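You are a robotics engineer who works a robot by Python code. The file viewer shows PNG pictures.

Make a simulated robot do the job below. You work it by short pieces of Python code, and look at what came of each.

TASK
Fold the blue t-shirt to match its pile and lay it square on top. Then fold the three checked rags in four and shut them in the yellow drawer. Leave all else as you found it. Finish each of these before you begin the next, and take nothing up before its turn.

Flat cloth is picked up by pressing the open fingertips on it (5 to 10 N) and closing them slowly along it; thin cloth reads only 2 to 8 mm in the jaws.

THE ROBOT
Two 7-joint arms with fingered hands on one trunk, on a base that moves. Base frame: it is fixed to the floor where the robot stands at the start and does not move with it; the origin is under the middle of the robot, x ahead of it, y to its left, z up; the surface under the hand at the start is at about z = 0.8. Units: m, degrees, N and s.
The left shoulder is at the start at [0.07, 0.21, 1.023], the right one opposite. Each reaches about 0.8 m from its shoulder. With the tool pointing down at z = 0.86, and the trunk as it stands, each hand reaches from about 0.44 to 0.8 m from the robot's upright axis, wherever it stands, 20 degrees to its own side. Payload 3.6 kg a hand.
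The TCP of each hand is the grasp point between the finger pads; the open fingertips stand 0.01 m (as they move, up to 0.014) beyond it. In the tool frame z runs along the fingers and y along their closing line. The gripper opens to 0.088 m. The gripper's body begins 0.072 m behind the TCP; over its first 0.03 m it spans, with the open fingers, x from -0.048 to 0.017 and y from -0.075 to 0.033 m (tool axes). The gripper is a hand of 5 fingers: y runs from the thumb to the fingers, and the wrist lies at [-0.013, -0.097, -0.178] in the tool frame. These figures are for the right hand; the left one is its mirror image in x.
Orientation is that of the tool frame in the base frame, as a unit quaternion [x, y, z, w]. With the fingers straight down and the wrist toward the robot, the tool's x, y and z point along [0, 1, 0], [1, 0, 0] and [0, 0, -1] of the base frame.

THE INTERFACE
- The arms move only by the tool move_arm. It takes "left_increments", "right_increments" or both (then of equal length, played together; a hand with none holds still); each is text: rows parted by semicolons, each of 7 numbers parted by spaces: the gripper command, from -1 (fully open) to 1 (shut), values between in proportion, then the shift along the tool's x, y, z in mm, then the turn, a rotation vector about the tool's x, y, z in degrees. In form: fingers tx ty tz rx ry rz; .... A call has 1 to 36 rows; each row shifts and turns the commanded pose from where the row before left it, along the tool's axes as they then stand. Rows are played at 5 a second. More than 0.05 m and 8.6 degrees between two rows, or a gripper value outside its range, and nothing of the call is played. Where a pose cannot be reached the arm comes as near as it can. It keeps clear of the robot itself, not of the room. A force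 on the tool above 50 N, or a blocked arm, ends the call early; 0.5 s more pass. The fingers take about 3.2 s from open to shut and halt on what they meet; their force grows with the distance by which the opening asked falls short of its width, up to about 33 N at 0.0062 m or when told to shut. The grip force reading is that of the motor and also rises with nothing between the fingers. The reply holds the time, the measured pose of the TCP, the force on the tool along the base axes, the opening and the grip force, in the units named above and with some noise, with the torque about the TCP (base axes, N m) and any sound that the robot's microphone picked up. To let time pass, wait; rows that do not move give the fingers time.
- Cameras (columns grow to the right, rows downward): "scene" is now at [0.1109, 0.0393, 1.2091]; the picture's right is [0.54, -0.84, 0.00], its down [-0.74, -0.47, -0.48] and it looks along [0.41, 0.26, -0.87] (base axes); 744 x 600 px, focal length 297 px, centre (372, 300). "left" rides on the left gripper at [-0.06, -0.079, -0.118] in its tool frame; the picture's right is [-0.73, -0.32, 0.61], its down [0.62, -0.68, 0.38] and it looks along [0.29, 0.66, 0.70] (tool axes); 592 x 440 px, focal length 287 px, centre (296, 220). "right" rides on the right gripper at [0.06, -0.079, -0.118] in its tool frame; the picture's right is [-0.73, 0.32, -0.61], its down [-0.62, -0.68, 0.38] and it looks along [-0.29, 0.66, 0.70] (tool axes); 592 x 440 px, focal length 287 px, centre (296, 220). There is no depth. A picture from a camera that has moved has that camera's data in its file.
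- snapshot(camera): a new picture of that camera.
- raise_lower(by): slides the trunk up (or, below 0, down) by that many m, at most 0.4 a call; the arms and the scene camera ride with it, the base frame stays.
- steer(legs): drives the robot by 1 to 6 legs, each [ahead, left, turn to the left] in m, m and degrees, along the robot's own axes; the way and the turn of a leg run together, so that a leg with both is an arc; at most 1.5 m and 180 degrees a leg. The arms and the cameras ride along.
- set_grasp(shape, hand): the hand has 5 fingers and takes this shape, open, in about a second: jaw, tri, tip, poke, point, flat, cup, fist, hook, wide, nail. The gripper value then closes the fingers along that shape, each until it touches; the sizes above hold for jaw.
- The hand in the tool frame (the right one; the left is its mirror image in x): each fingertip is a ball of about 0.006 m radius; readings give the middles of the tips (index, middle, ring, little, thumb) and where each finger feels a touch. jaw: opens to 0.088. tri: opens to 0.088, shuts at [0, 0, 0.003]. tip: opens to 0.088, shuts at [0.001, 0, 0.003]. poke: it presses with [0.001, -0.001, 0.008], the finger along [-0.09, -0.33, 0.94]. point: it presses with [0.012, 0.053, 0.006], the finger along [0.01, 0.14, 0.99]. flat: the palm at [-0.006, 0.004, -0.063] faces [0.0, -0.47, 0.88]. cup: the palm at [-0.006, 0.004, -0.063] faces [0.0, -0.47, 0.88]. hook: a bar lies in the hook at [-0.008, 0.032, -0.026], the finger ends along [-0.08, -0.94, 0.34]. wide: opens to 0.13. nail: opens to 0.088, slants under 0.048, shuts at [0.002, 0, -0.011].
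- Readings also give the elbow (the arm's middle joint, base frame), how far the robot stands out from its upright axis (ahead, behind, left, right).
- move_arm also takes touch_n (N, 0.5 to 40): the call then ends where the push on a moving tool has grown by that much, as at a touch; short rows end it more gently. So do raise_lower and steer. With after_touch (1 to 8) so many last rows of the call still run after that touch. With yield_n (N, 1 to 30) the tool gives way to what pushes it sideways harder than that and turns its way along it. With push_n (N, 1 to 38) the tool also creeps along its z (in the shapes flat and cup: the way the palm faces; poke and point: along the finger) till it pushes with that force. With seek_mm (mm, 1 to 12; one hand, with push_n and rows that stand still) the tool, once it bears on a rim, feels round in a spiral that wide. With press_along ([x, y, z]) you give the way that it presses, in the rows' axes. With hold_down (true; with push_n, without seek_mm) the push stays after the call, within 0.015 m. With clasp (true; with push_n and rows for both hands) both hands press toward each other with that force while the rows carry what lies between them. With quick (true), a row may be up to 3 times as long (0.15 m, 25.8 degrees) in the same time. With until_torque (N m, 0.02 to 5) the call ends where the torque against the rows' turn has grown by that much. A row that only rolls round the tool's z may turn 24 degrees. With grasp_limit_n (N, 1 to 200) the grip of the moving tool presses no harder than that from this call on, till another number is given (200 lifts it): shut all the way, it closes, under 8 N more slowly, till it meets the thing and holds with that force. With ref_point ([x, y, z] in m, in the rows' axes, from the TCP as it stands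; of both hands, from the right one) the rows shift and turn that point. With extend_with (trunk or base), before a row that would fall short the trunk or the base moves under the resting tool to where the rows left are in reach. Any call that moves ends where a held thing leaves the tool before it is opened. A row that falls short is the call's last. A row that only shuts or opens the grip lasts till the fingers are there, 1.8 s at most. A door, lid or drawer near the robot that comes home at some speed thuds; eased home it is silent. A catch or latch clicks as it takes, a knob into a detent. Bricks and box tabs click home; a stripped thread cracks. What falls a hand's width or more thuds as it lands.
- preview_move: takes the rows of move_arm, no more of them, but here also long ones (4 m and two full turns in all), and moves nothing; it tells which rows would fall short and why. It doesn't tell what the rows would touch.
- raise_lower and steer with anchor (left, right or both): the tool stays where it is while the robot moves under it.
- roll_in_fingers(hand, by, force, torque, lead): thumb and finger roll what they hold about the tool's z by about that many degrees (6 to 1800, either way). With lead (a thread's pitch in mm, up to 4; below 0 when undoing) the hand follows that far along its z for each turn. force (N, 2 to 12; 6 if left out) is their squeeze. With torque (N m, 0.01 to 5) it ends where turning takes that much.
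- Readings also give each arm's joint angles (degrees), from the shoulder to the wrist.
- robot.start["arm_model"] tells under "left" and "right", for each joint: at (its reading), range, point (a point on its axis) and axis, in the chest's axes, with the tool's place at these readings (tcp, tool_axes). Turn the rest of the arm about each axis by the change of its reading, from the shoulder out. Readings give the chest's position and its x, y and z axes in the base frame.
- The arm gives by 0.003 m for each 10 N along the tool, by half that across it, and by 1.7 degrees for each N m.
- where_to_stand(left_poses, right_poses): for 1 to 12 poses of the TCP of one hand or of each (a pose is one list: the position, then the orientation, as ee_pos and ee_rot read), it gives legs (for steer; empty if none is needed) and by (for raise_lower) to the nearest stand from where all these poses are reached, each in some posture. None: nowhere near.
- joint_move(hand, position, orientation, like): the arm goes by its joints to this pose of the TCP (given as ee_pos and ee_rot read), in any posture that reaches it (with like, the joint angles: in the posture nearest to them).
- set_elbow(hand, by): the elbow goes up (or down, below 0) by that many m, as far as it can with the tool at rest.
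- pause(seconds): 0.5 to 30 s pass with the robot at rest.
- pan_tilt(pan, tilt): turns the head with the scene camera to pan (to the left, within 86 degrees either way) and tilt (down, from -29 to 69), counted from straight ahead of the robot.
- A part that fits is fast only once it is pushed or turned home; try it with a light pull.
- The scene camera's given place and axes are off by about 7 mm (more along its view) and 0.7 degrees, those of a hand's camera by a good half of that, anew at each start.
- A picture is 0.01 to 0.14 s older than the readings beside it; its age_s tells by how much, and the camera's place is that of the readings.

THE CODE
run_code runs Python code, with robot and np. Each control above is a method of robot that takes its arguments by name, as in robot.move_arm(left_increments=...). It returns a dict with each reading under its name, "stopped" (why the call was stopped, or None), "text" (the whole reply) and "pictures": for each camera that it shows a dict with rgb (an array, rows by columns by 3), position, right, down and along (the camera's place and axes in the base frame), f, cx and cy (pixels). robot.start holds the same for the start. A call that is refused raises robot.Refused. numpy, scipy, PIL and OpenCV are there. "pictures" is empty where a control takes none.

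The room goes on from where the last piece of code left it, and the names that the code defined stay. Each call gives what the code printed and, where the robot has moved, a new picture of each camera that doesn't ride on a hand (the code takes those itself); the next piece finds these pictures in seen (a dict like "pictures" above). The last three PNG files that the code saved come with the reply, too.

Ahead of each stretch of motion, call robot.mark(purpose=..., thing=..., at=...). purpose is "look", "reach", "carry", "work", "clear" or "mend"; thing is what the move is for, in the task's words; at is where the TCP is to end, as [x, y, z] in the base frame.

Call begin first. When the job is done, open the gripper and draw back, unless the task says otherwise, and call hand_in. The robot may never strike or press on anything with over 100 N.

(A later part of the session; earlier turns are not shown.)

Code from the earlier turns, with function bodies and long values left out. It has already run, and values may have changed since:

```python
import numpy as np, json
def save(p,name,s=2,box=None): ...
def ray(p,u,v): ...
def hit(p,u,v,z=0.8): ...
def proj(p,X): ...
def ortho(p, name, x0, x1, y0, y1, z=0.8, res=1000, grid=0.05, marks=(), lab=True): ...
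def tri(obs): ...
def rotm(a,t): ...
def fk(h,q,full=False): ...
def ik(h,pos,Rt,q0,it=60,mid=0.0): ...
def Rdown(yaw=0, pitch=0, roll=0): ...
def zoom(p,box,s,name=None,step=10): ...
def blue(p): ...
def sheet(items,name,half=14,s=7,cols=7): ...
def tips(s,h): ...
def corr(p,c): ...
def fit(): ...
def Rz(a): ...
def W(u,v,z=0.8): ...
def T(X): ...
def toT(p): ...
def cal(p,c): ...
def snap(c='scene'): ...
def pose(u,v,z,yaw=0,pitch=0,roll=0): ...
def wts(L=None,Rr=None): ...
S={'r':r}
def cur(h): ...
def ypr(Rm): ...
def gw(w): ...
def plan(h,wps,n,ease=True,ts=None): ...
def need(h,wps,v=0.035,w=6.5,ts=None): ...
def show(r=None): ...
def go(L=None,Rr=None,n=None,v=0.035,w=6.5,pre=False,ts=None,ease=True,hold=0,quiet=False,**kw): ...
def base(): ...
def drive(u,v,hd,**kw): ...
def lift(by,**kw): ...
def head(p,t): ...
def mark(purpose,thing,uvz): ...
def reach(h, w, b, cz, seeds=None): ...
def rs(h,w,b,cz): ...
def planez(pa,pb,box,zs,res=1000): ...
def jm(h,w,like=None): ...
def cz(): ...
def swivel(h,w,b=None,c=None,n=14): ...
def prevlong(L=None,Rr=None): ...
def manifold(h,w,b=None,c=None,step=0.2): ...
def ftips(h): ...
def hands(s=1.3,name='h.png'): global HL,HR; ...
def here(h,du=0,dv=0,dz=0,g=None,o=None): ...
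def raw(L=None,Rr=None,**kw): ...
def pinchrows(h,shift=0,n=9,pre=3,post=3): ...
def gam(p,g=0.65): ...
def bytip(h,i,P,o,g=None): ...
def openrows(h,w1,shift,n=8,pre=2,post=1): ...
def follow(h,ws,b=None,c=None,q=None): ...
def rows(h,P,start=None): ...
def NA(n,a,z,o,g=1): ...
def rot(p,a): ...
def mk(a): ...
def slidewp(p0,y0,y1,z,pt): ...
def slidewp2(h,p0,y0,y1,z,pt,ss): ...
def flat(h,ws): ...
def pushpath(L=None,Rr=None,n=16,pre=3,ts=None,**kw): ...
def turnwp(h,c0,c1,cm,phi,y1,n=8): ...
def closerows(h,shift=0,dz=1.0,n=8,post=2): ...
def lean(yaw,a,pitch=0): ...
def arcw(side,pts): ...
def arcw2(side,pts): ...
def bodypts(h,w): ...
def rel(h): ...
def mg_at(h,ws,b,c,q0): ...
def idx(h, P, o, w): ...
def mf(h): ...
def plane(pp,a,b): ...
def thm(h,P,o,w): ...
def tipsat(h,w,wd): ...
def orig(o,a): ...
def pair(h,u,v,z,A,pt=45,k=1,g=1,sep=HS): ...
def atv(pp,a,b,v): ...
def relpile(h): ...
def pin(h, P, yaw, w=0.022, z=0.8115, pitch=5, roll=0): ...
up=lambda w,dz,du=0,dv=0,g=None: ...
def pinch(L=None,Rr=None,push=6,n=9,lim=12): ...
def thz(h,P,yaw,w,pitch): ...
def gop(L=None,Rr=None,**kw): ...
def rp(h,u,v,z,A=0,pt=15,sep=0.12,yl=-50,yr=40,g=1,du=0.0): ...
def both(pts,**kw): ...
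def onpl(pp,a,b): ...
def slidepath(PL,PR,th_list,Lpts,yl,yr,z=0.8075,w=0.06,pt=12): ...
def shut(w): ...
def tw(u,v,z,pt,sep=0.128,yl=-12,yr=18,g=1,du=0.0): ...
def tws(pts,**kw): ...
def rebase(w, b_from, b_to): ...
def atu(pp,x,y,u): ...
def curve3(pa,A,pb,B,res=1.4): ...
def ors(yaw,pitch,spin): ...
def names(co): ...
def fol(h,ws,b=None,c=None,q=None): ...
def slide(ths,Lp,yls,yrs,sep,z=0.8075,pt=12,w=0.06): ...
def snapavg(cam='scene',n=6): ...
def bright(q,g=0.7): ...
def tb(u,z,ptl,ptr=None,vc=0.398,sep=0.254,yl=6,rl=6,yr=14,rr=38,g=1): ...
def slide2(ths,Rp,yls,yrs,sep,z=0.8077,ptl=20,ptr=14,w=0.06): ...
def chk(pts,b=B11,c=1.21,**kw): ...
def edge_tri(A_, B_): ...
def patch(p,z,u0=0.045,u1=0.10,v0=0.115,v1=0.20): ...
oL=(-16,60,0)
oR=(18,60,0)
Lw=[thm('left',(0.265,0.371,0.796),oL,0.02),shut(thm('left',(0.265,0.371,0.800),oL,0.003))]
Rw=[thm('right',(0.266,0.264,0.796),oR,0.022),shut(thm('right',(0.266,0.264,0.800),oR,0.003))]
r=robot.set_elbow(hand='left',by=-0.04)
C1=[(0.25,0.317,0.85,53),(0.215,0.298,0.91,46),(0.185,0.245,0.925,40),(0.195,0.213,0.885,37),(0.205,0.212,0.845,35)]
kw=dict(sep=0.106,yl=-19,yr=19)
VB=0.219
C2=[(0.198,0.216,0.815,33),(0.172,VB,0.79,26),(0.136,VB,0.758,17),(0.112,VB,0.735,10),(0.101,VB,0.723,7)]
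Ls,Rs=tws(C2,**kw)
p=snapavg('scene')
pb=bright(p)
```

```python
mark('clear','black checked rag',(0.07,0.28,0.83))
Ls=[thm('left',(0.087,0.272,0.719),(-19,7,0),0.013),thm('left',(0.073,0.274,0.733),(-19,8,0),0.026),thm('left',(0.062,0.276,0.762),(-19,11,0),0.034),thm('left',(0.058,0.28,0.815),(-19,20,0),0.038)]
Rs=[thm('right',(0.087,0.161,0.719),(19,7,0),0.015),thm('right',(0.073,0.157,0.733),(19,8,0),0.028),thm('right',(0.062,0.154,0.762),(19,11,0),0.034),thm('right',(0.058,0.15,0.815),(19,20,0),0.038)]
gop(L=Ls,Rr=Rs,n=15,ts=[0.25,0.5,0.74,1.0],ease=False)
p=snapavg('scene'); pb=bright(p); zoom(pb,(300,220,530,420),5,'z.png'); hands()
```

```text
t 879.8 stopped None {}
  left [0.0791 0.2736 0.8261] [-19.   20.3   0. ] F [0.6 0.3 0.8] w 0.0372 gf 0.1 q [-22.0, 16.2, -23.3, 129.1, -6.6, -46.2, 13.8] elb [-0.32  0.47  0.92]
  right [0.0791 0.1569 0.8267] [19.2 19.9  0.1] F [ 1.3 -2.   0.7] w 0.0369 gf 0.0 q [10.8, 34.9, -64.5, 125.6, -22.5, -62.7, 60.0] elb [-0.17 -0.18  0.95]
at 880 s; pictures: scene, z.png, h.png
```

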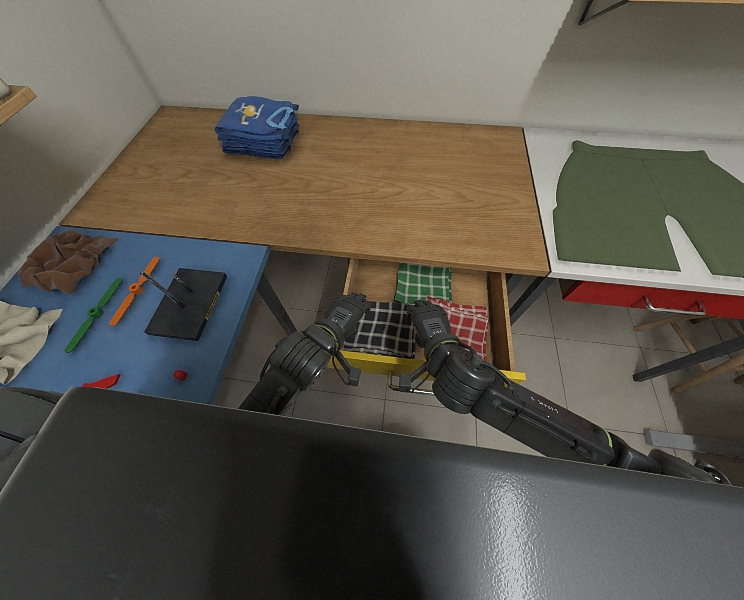

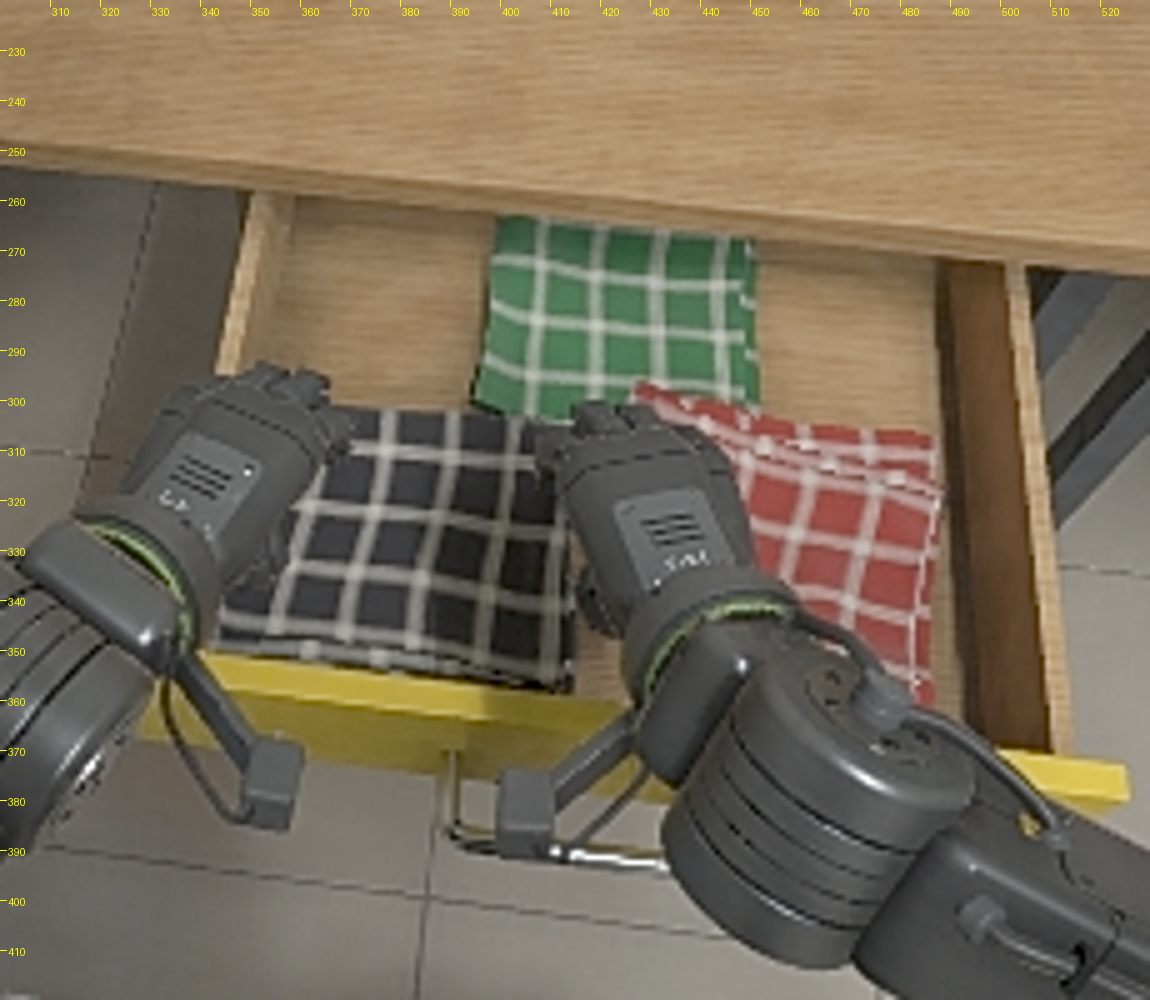

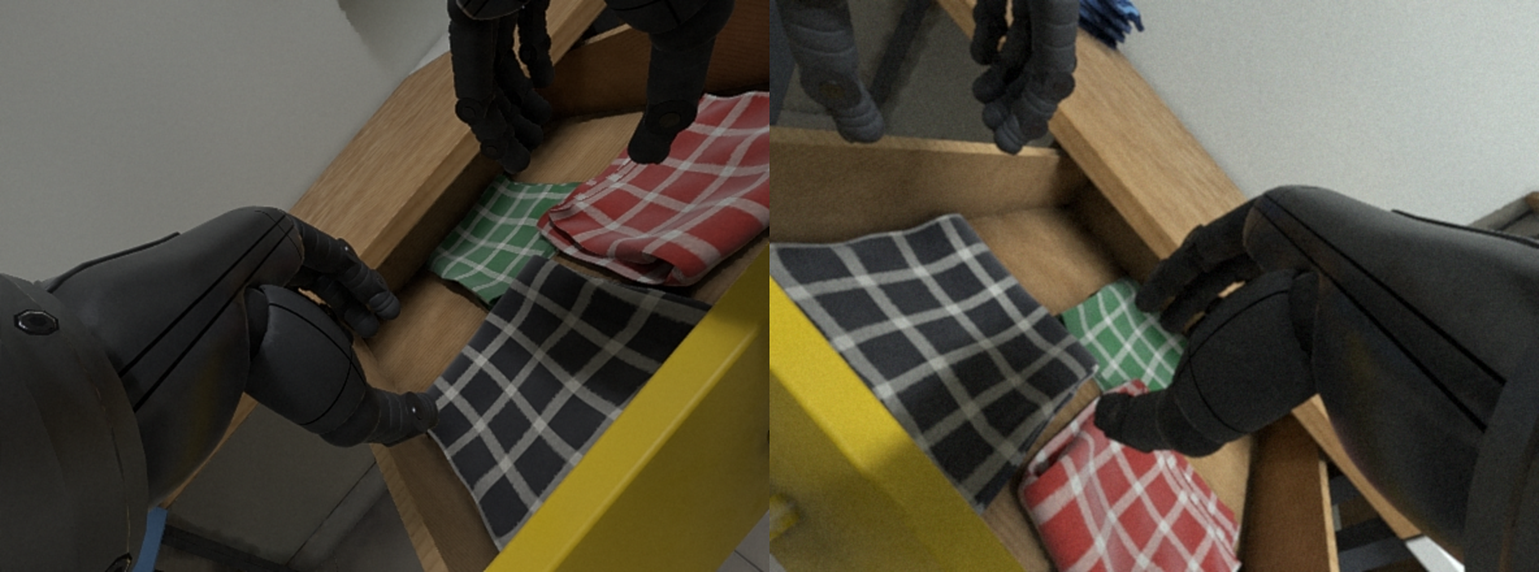

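```python
ortho(pb,'o.png',0.0,0.4,-0.1,0.37,z=0.70,res=2400)
pl=bright(snapavg('left')); zoom(pl,(310,50,592,300),4,'zl.png')
pr=bright(snapavg('right')); zoom(pr,(170,240,400,440),5,'zr.png')
```

```text
at 880 s; pictures: o.png, zl.png, zr.png
```

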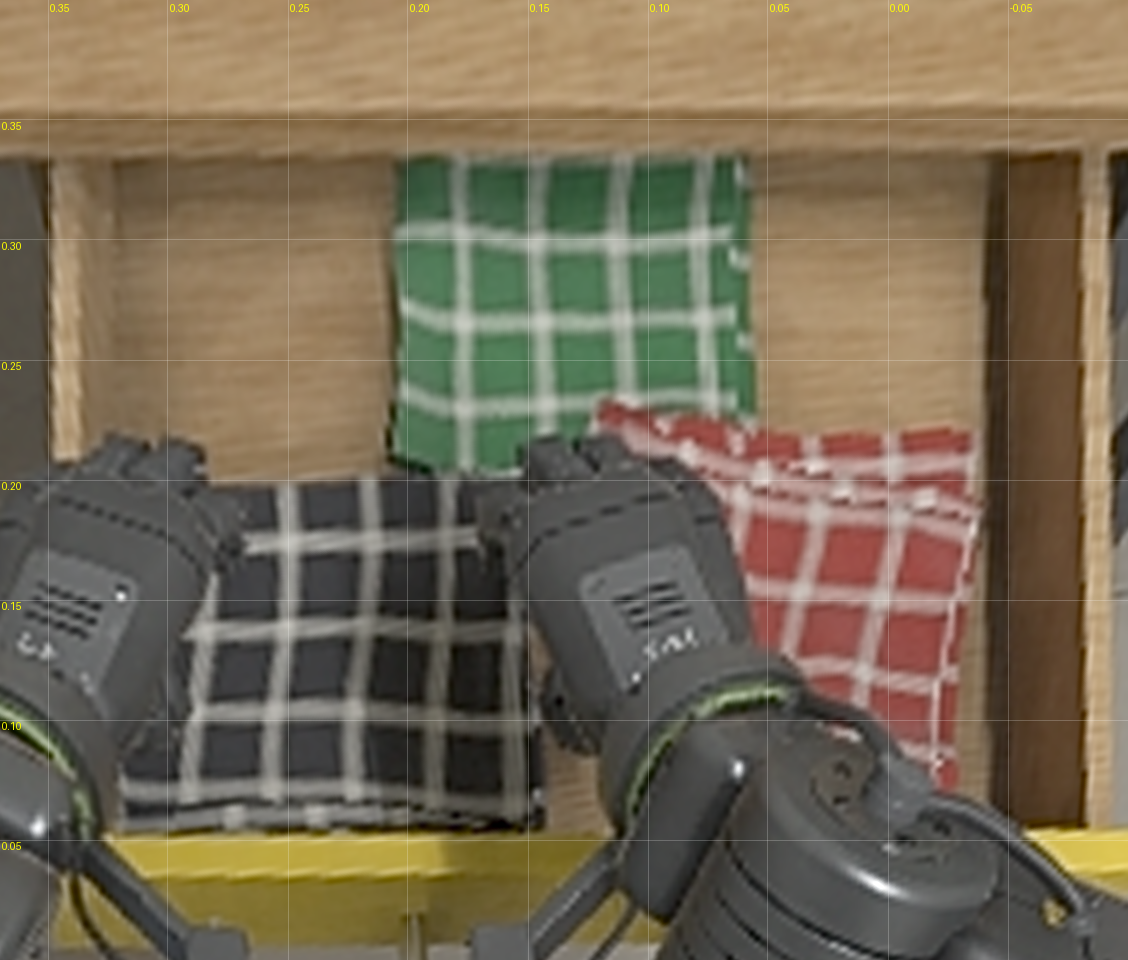

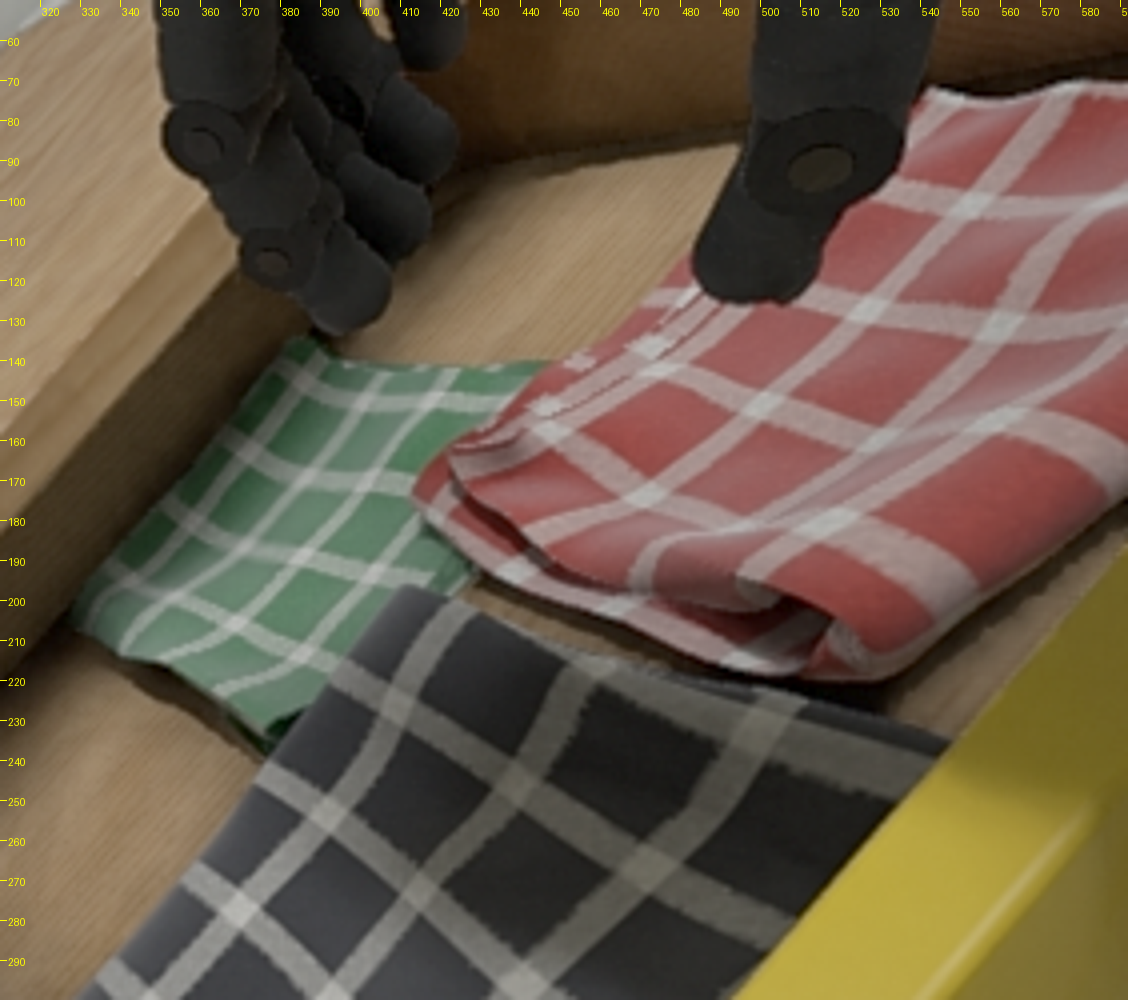

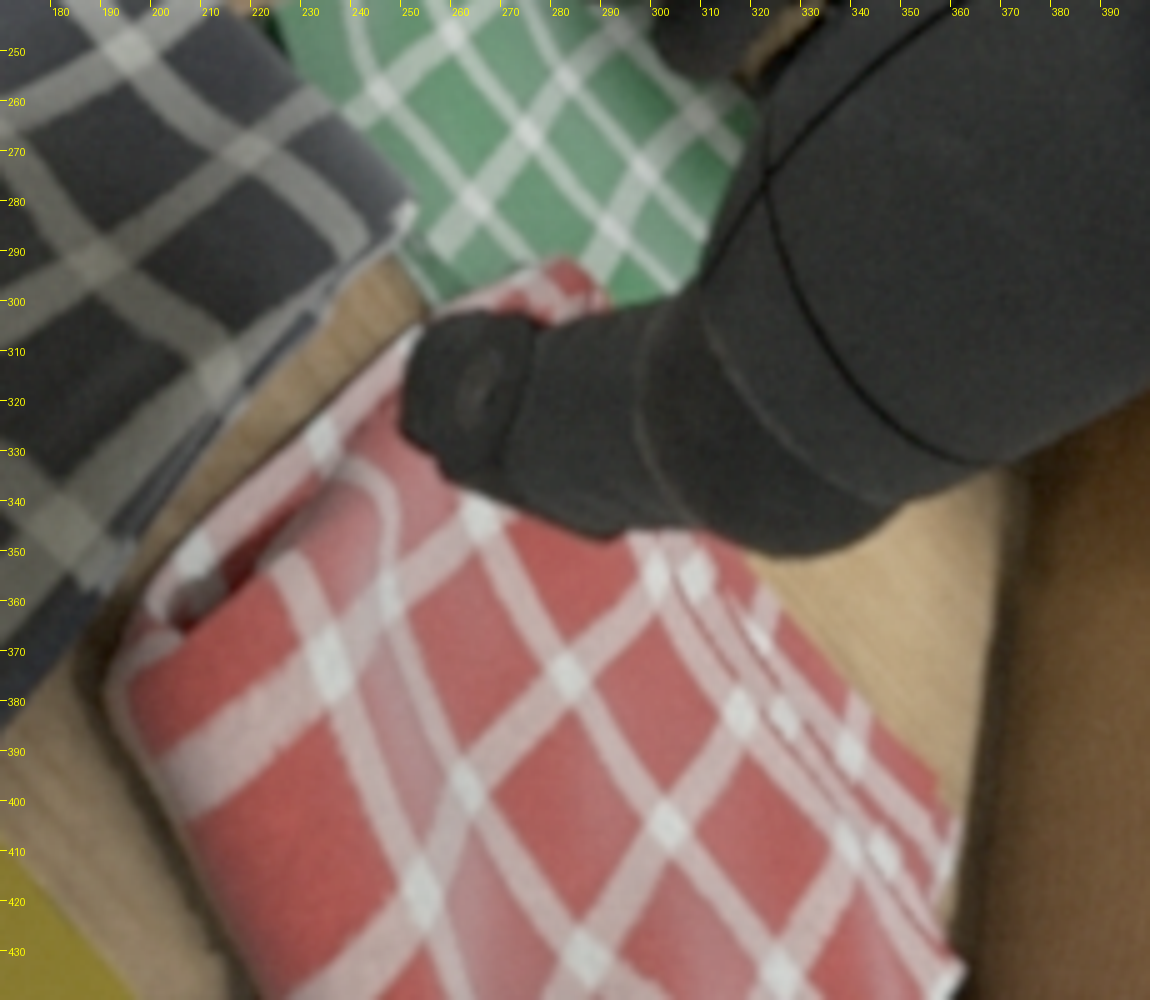

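```python
g=gw(0.006)
Rw=[(0.03,0.07,0.835,14,26,0,gw(0.025)),(-0.022,0.015,0.80,8,36,0,gw(0.012)),(-0.026,0.01,0.74,5,45,0,g),(-0.012,0.01,0.715,5,48,0,g)]
Rp=[(0.10,0.01,0.713,5,52,0,g),(0.26,0.01,0.708,5,60,0,g)]
fol('right',Rw+Rp)
r=gop(Rr=Rw+Rp,n=30,pre=True)
print(bodypts('right',Rw[1]))
```

```text
right [0.03, 0.07, 0.835, 14.0, 26.0, 0.0] [-12  49 -51 135 -40 -53  71] err 0.000 mg 9 elb [-0.27 -0.24  0.99] wr [-0.13  0.02  0.95]
   right [-0.022, 0.015, 0.8, 8.0, 36.0, 0.0] [-27  54 -51 125 -78 -54 106] err 0.000 mg 18 elb [-0.31 -0.26  1.03] wr [-0.2  -0.02  0.89]
   right [-0.026, 0.01, 0.74, 5.0, 45.0, 0.0] [-24  44 -55 104 -99 -60 126] err 0.000 mg 21 elb [-0.32 -0.22  0.99] wr [-0.22 -0.02  0.8 ]
   right [-0.012, 0.01, 0.715, 5.0, 48.0, 0.0] [ -19   40  -57   94 -104  -62  133] err 0.000 mg 19 elb [-0.31 -0.2   0.97] wr [-0.21 -0.02  0.76]
   right [0.1, 0.01, 0.713, 5.0, 52.0, 0.0] [  -3   36  -59   83 -100  -57  137] err 0.000 mg 24 elb [-0.24 -0.18  0.95] wr [-0.1  -0.02  0.75]
   right [0.26, 0.01, 0.708, 5.0, 60.0, 0.0] [  26   19  -75   41 -100  -61  160] err 0.000 mg 12 elb [-0.1  -0.1   0.95] wr [ 0.06 -0.02  0.71]
30 rows: every row is in reach
right fingertips at the last pose, as now bent (base frame): [[0.267, 0.067, 0.728], [0.271, 0.052, 0.728], [0.272, 0.039, 0.73], [0.267, 0.024, 0.736], [0.243, 0.055, 0.685]]
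{'cam': [-0.162, 0.056, 0.849], 'wrist': [-0.202, -0.023, 0.887], 'b0': [-0.125, -0.048, 0.825], 'b1': [-0.038, -0.036, 0.888], 'b2': [-0.134, 0.016, 0.825], 'b3': [-0.047, 0.029, 0.888], 'thumb_open': [-0.045, 0.012, 0.782], 'index': [-0.005, 0.022, 0.809], 'little': [-0.008, -0.019, 0.821]}
at 880 s; pictures: scene
```

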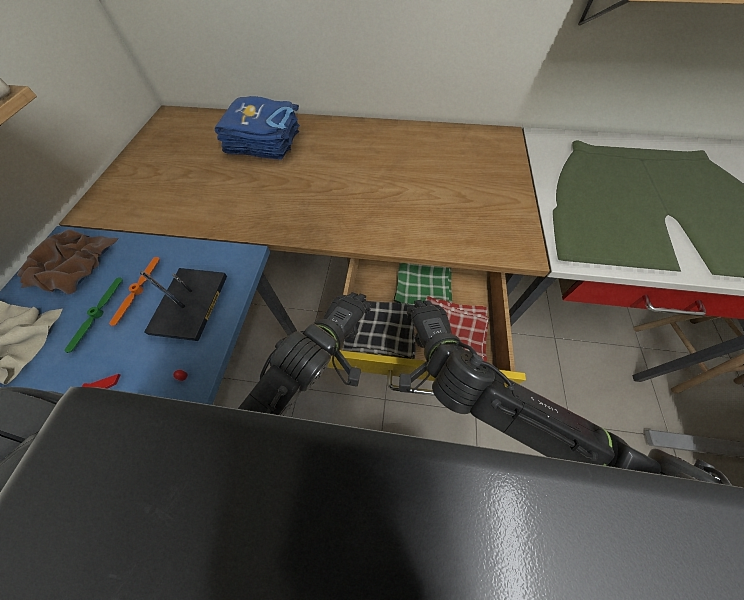

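```python
mark('reach','yellow drawer',(-0.008,0.01,0.712))
Rw=[(0.03,0.07,0.835,14,26,0,gw(0.025)),(-0.022,0.018,0.80,8,36,0,gw(0.014)),(-0.028,0.012,0.74,5,45,0,gw(0.012)),(-0.014,0.012,0.712,5,48,0,gw(0.012))]
Lw=[(0.09,0.33,0.865,-15,28,0,gw(0.045))]
gop(L=Lw,Rr=Rw,v=0.025)
p=snapavg('scene'); pb=bright(p); ortho(pb,'o.png',-0.05,0.4,-0.1,0.37,z=0.70,res=2200)
```

```text
t 883.5 stopped None {}
  left [0.0891 0.3292 0.8652] [-14.7  27.8  -0.3] F [0.  0.8 0.8] w 0.0438 gf 0.2 q [-26.9, 21.6, -14.1, 135.0, -3.2, -39.4, 17.1] elb [-0.33  0.51  0.94]
  right [-0.0144  0.012   0.7122] [ 4.9 48.2  0.2] F [ 2.9 -2.2  1. ] w 0.0138 gf 0.1 q [-14.7, 42.0, -64.7, 93.4, -100.5, -67.1, 132.3] elb [-0.28 -0.21  0.97]
at 884 s; pictures: scene, o.png
```

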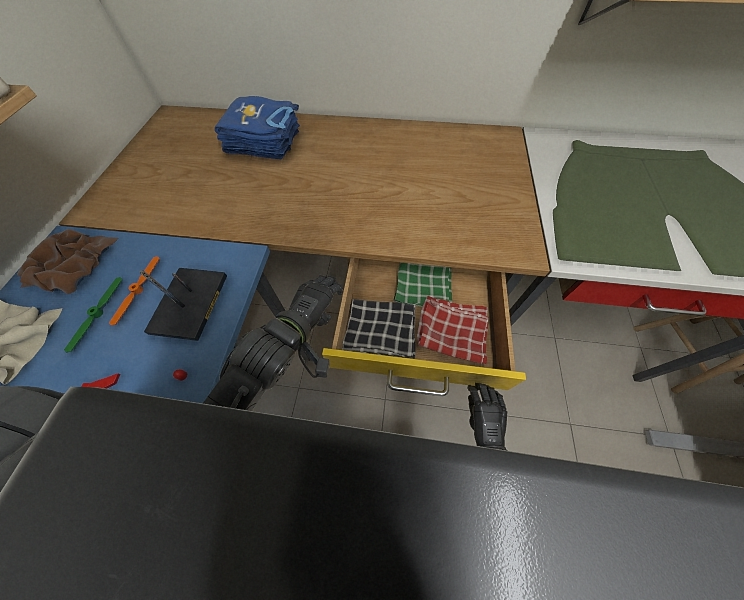

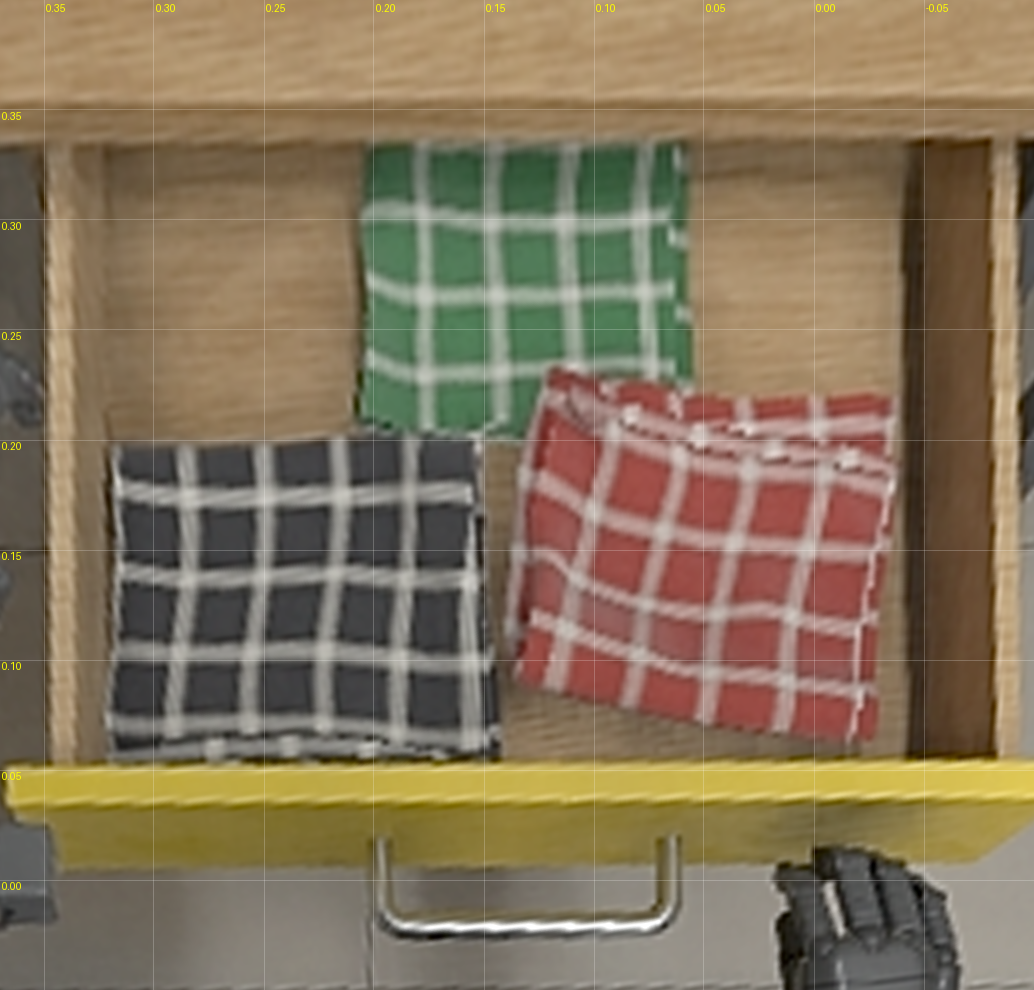

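```python
mark('work','yellow drawer',(0.28,0.012,0.703))
g=gw(0.012)
gop(Rr=[(0.10,0.012,0.71,5,50,0,g),(0.245,0.012,0.704,5,54,0,g)],n=26,hold=1)
p=snap('scene'); hands()
```

```text
t 889.3 stopped None {'right_touch': [None, [-0.0097, 0.0275, 0.0001], None, None, None]}
  left [0.0888 0.3297 0.8656] [-14.7  27.8  -0.3] F [0.6 0.5 0.8] w 0.0438 gf 0.1 q [-26.8, 21.6, -14.0, 135.0, -3.1, -39.4, 17.1] elb [-0.33  0.51  0.94]
  right [0.2423 0.0116 0.7045] [ 5.8 54.3 -0.9] F [-5.1 -2.4  3.7] w 0.0129 gf 0.1 q [17.7, 24.3, -62.7, 56.4, -101.8, -50.7, 149.4] elb [-0.13 -0.12  0.94]
at 889 s; pictures: scene, h.png
```

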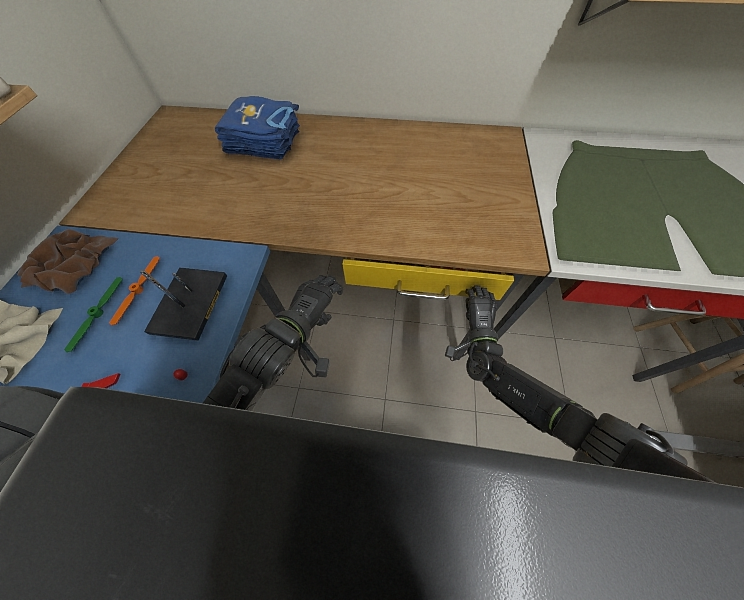

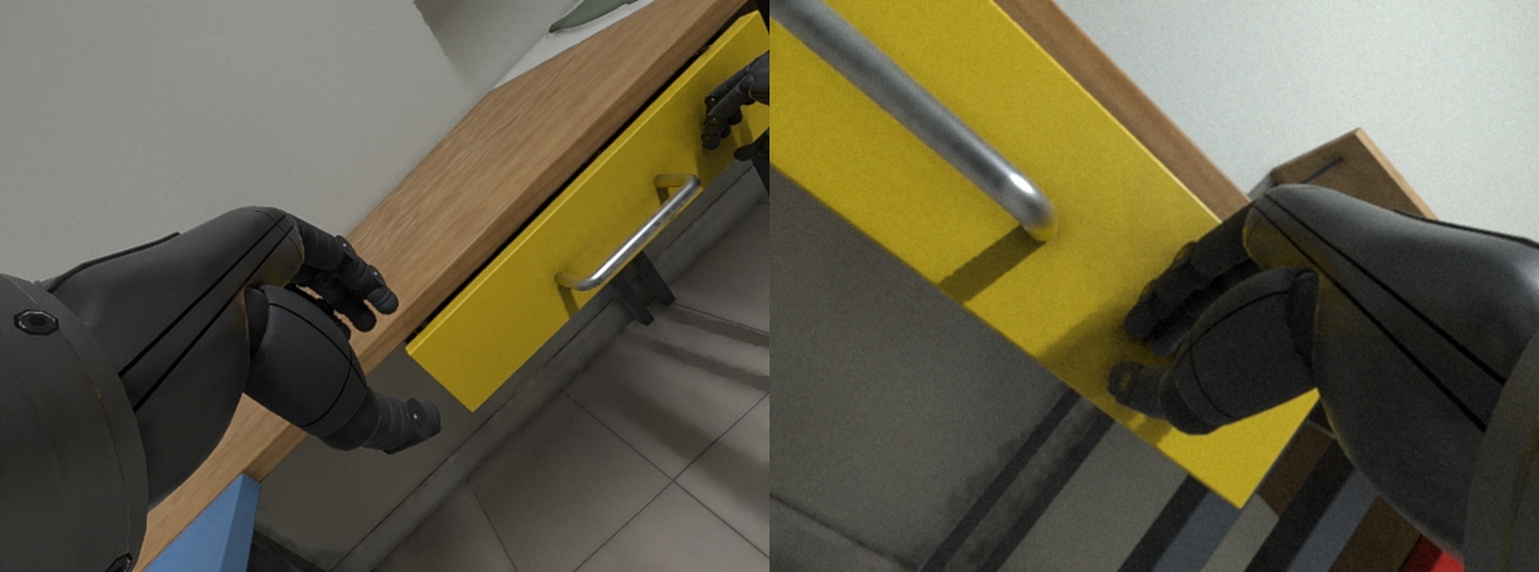

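```python
r=gop(Rr=[(0.29,0.012,0.702,5,55,0,g)],n=16,ease=False,touch_n=7)
print([l for l in r['text'].split('\n') if 'sound' in l or 'hear' in l or 'stop' in l])
p=snapavg('scene'); pb=bright(p); zoom(pb,(320,230,560,330),5,'z.png'); hands()
print(np.round(atu(pb,*proj(pb,(0.254,0.139,0.719))[0],0.254),3),proj(pb,(0.254,0.139,0.719))[0],proj(pb,(0.29,0.35,0.677))[0],proj(pb,(0.29,-0.08,0.68))[0])
```

```text
t 892.7 stopped stopped in row 15 (right hand): the force on the tool changed by as much as was asked; the commanded pose now lies on the row's line, as far along as the tool got {'right_touch': [None, [-0.0107, 0.0273, 0.0004], None, None, None]}
  left [0.0892 0.3297 0.8655] [-14.7  27.8  -0.3] F [0.5 0.3 0.6] w 0.0438 gf 0.1 q [-26.8, 21.6, -14.0, 135.0, -3.1, -39.4, 17.1] elb [-0.33  0.51  0.94]
  right [0.2761 0.0116 0.7042] [ 5.2 55.1 -0.5] F [-3.9 -3.1  1.7] w 0.0129 gf 0.1 q [23.4, 19.5, -64.6, 45.2, -104.2, -50.8, 156.0] elb [-0.1  -0.1   0.94]
['heard: click', "stopped in row 15 (right hand): the force on the tool changed by as much as was asked; the commanded pose now lies on the row's line, as far along as the tool got"]
[0.254 0.139 0.719] [421.92750917 284.98547248] [348.19340617 274.48932168] [499.39709149 290.14511645]
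at 893 s; pictures: scene, z.png, h.png
```

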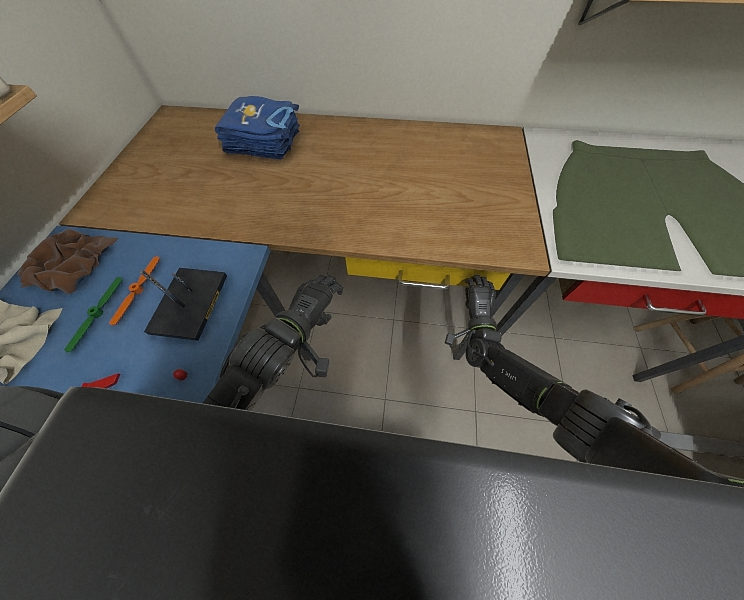

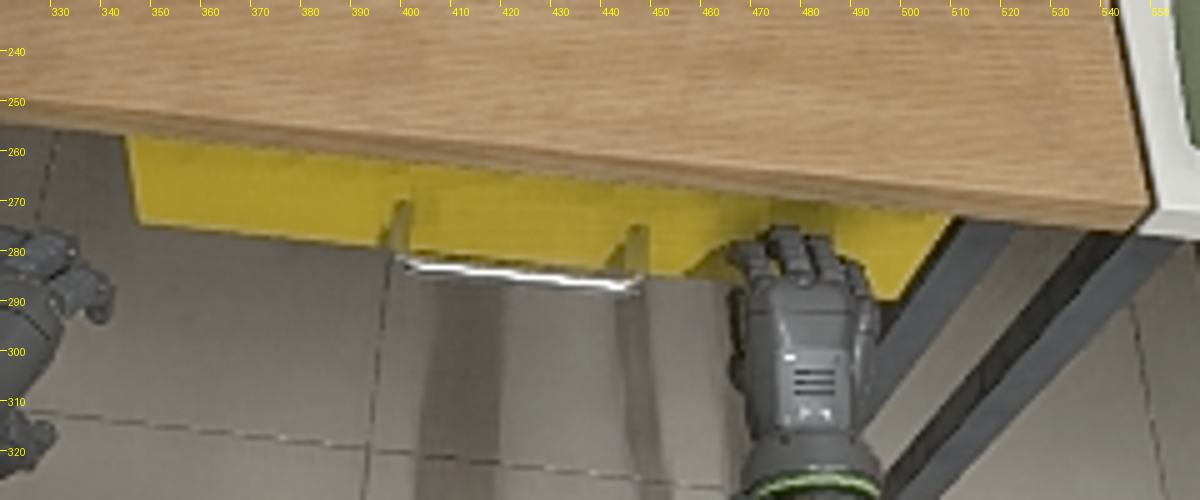

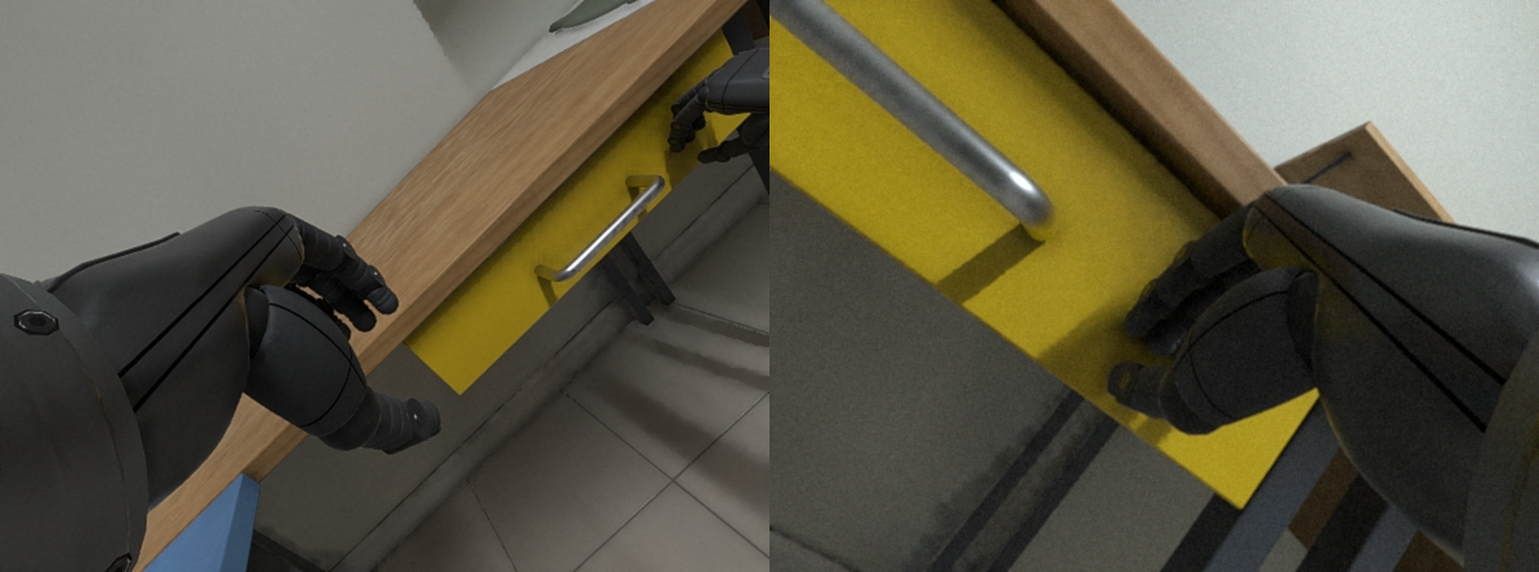

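```python
mark('clear','yellow drawer',(0.10,-0.02,0.83))
gop(L=[(0.085,0.335,0.875,-14,32,0,-1)],Rr=[(0.235,0.008,0.708,5,54,0,gw(0.025)),(0.15,-0.005,0.76,8,46,0,gw(0.06)),(0.11,-0.02,0.84,10,38,0,-1)],n=14,hold=2)
p=snapavg('scene'); pb=bright(p); zoom(pb,(320,230,560,330),5,'z.png'); zoom(pb,(190,80,330,175),7,'z2.png')
ortho(pb,'o.png',0.55,0.87,0.52,0.88,z=0.885,res=2400)
```

```text
t 896.0 stopped None {}
  left [0.0854 0.3345 0.8746] [-13.9  31.9  -0.1] F [0.6 0.8 0.9] w 0.0807 gf 0.1 q [-30.4, 20.5, -12.2, 136.0, -5.5, -33.6, 17.6] elb [-0.35  0.5   0.95]
  right [ 0.1139 -0.0214  0.8407] [ 9.5 37.2  0.7] F [ 1.9 -2.1  1.1] w 0.081 gf 0.1 q [-2.9, 61.7, -51.0, 123.5, -54.1, -44.7, 102.8] elb [-0.22 -0.28  1.04]
at 897 s; pictures: scene, z.png, z2.png, o.png
```

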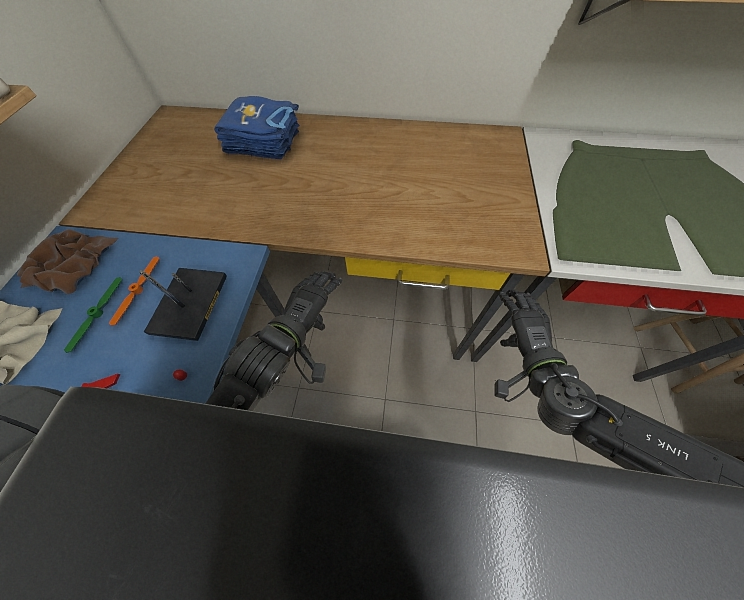

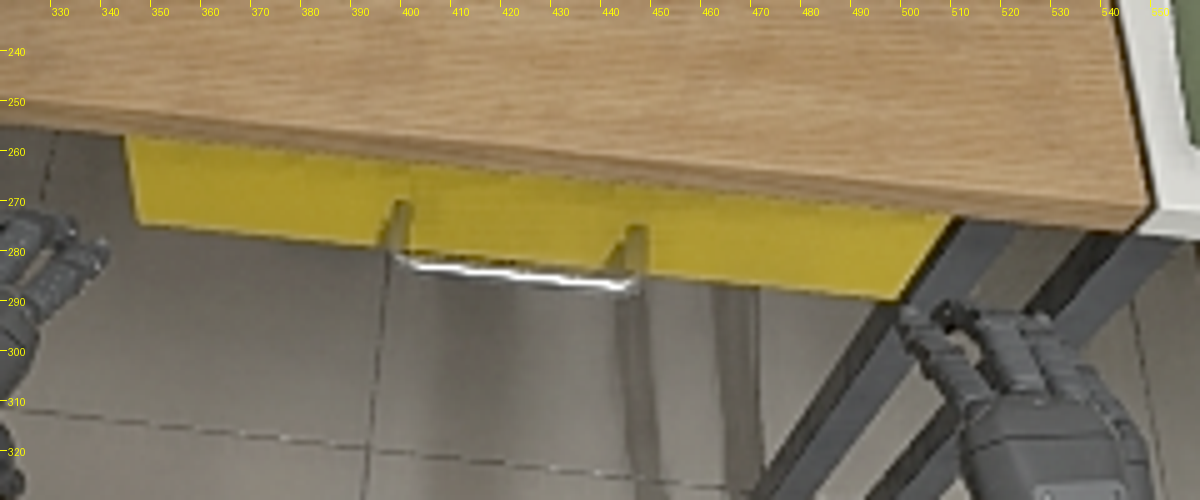

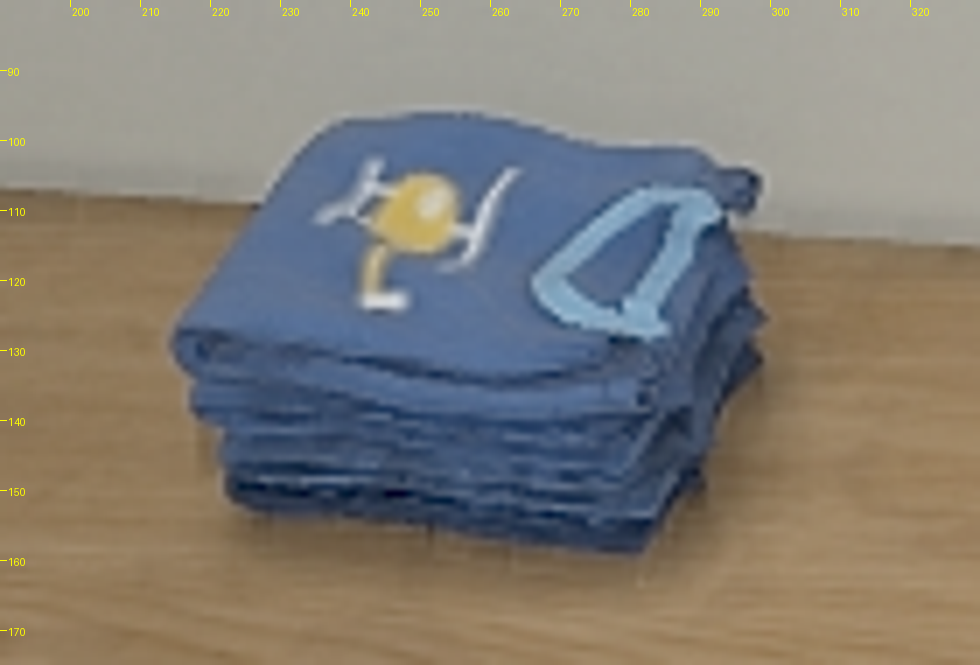

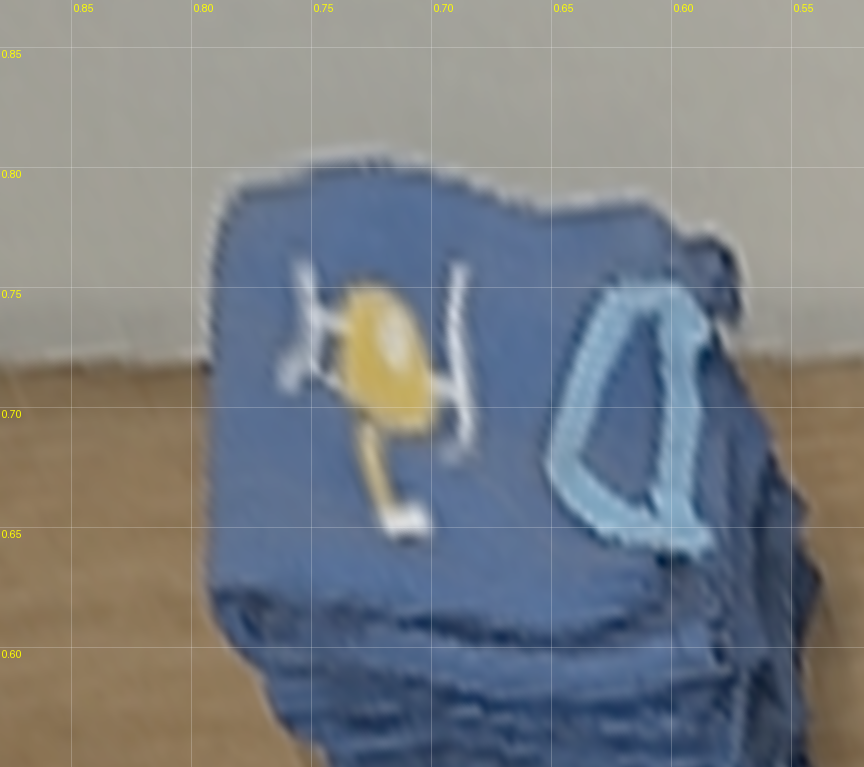

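Request:
hand_in()

```text
Handed in.
```

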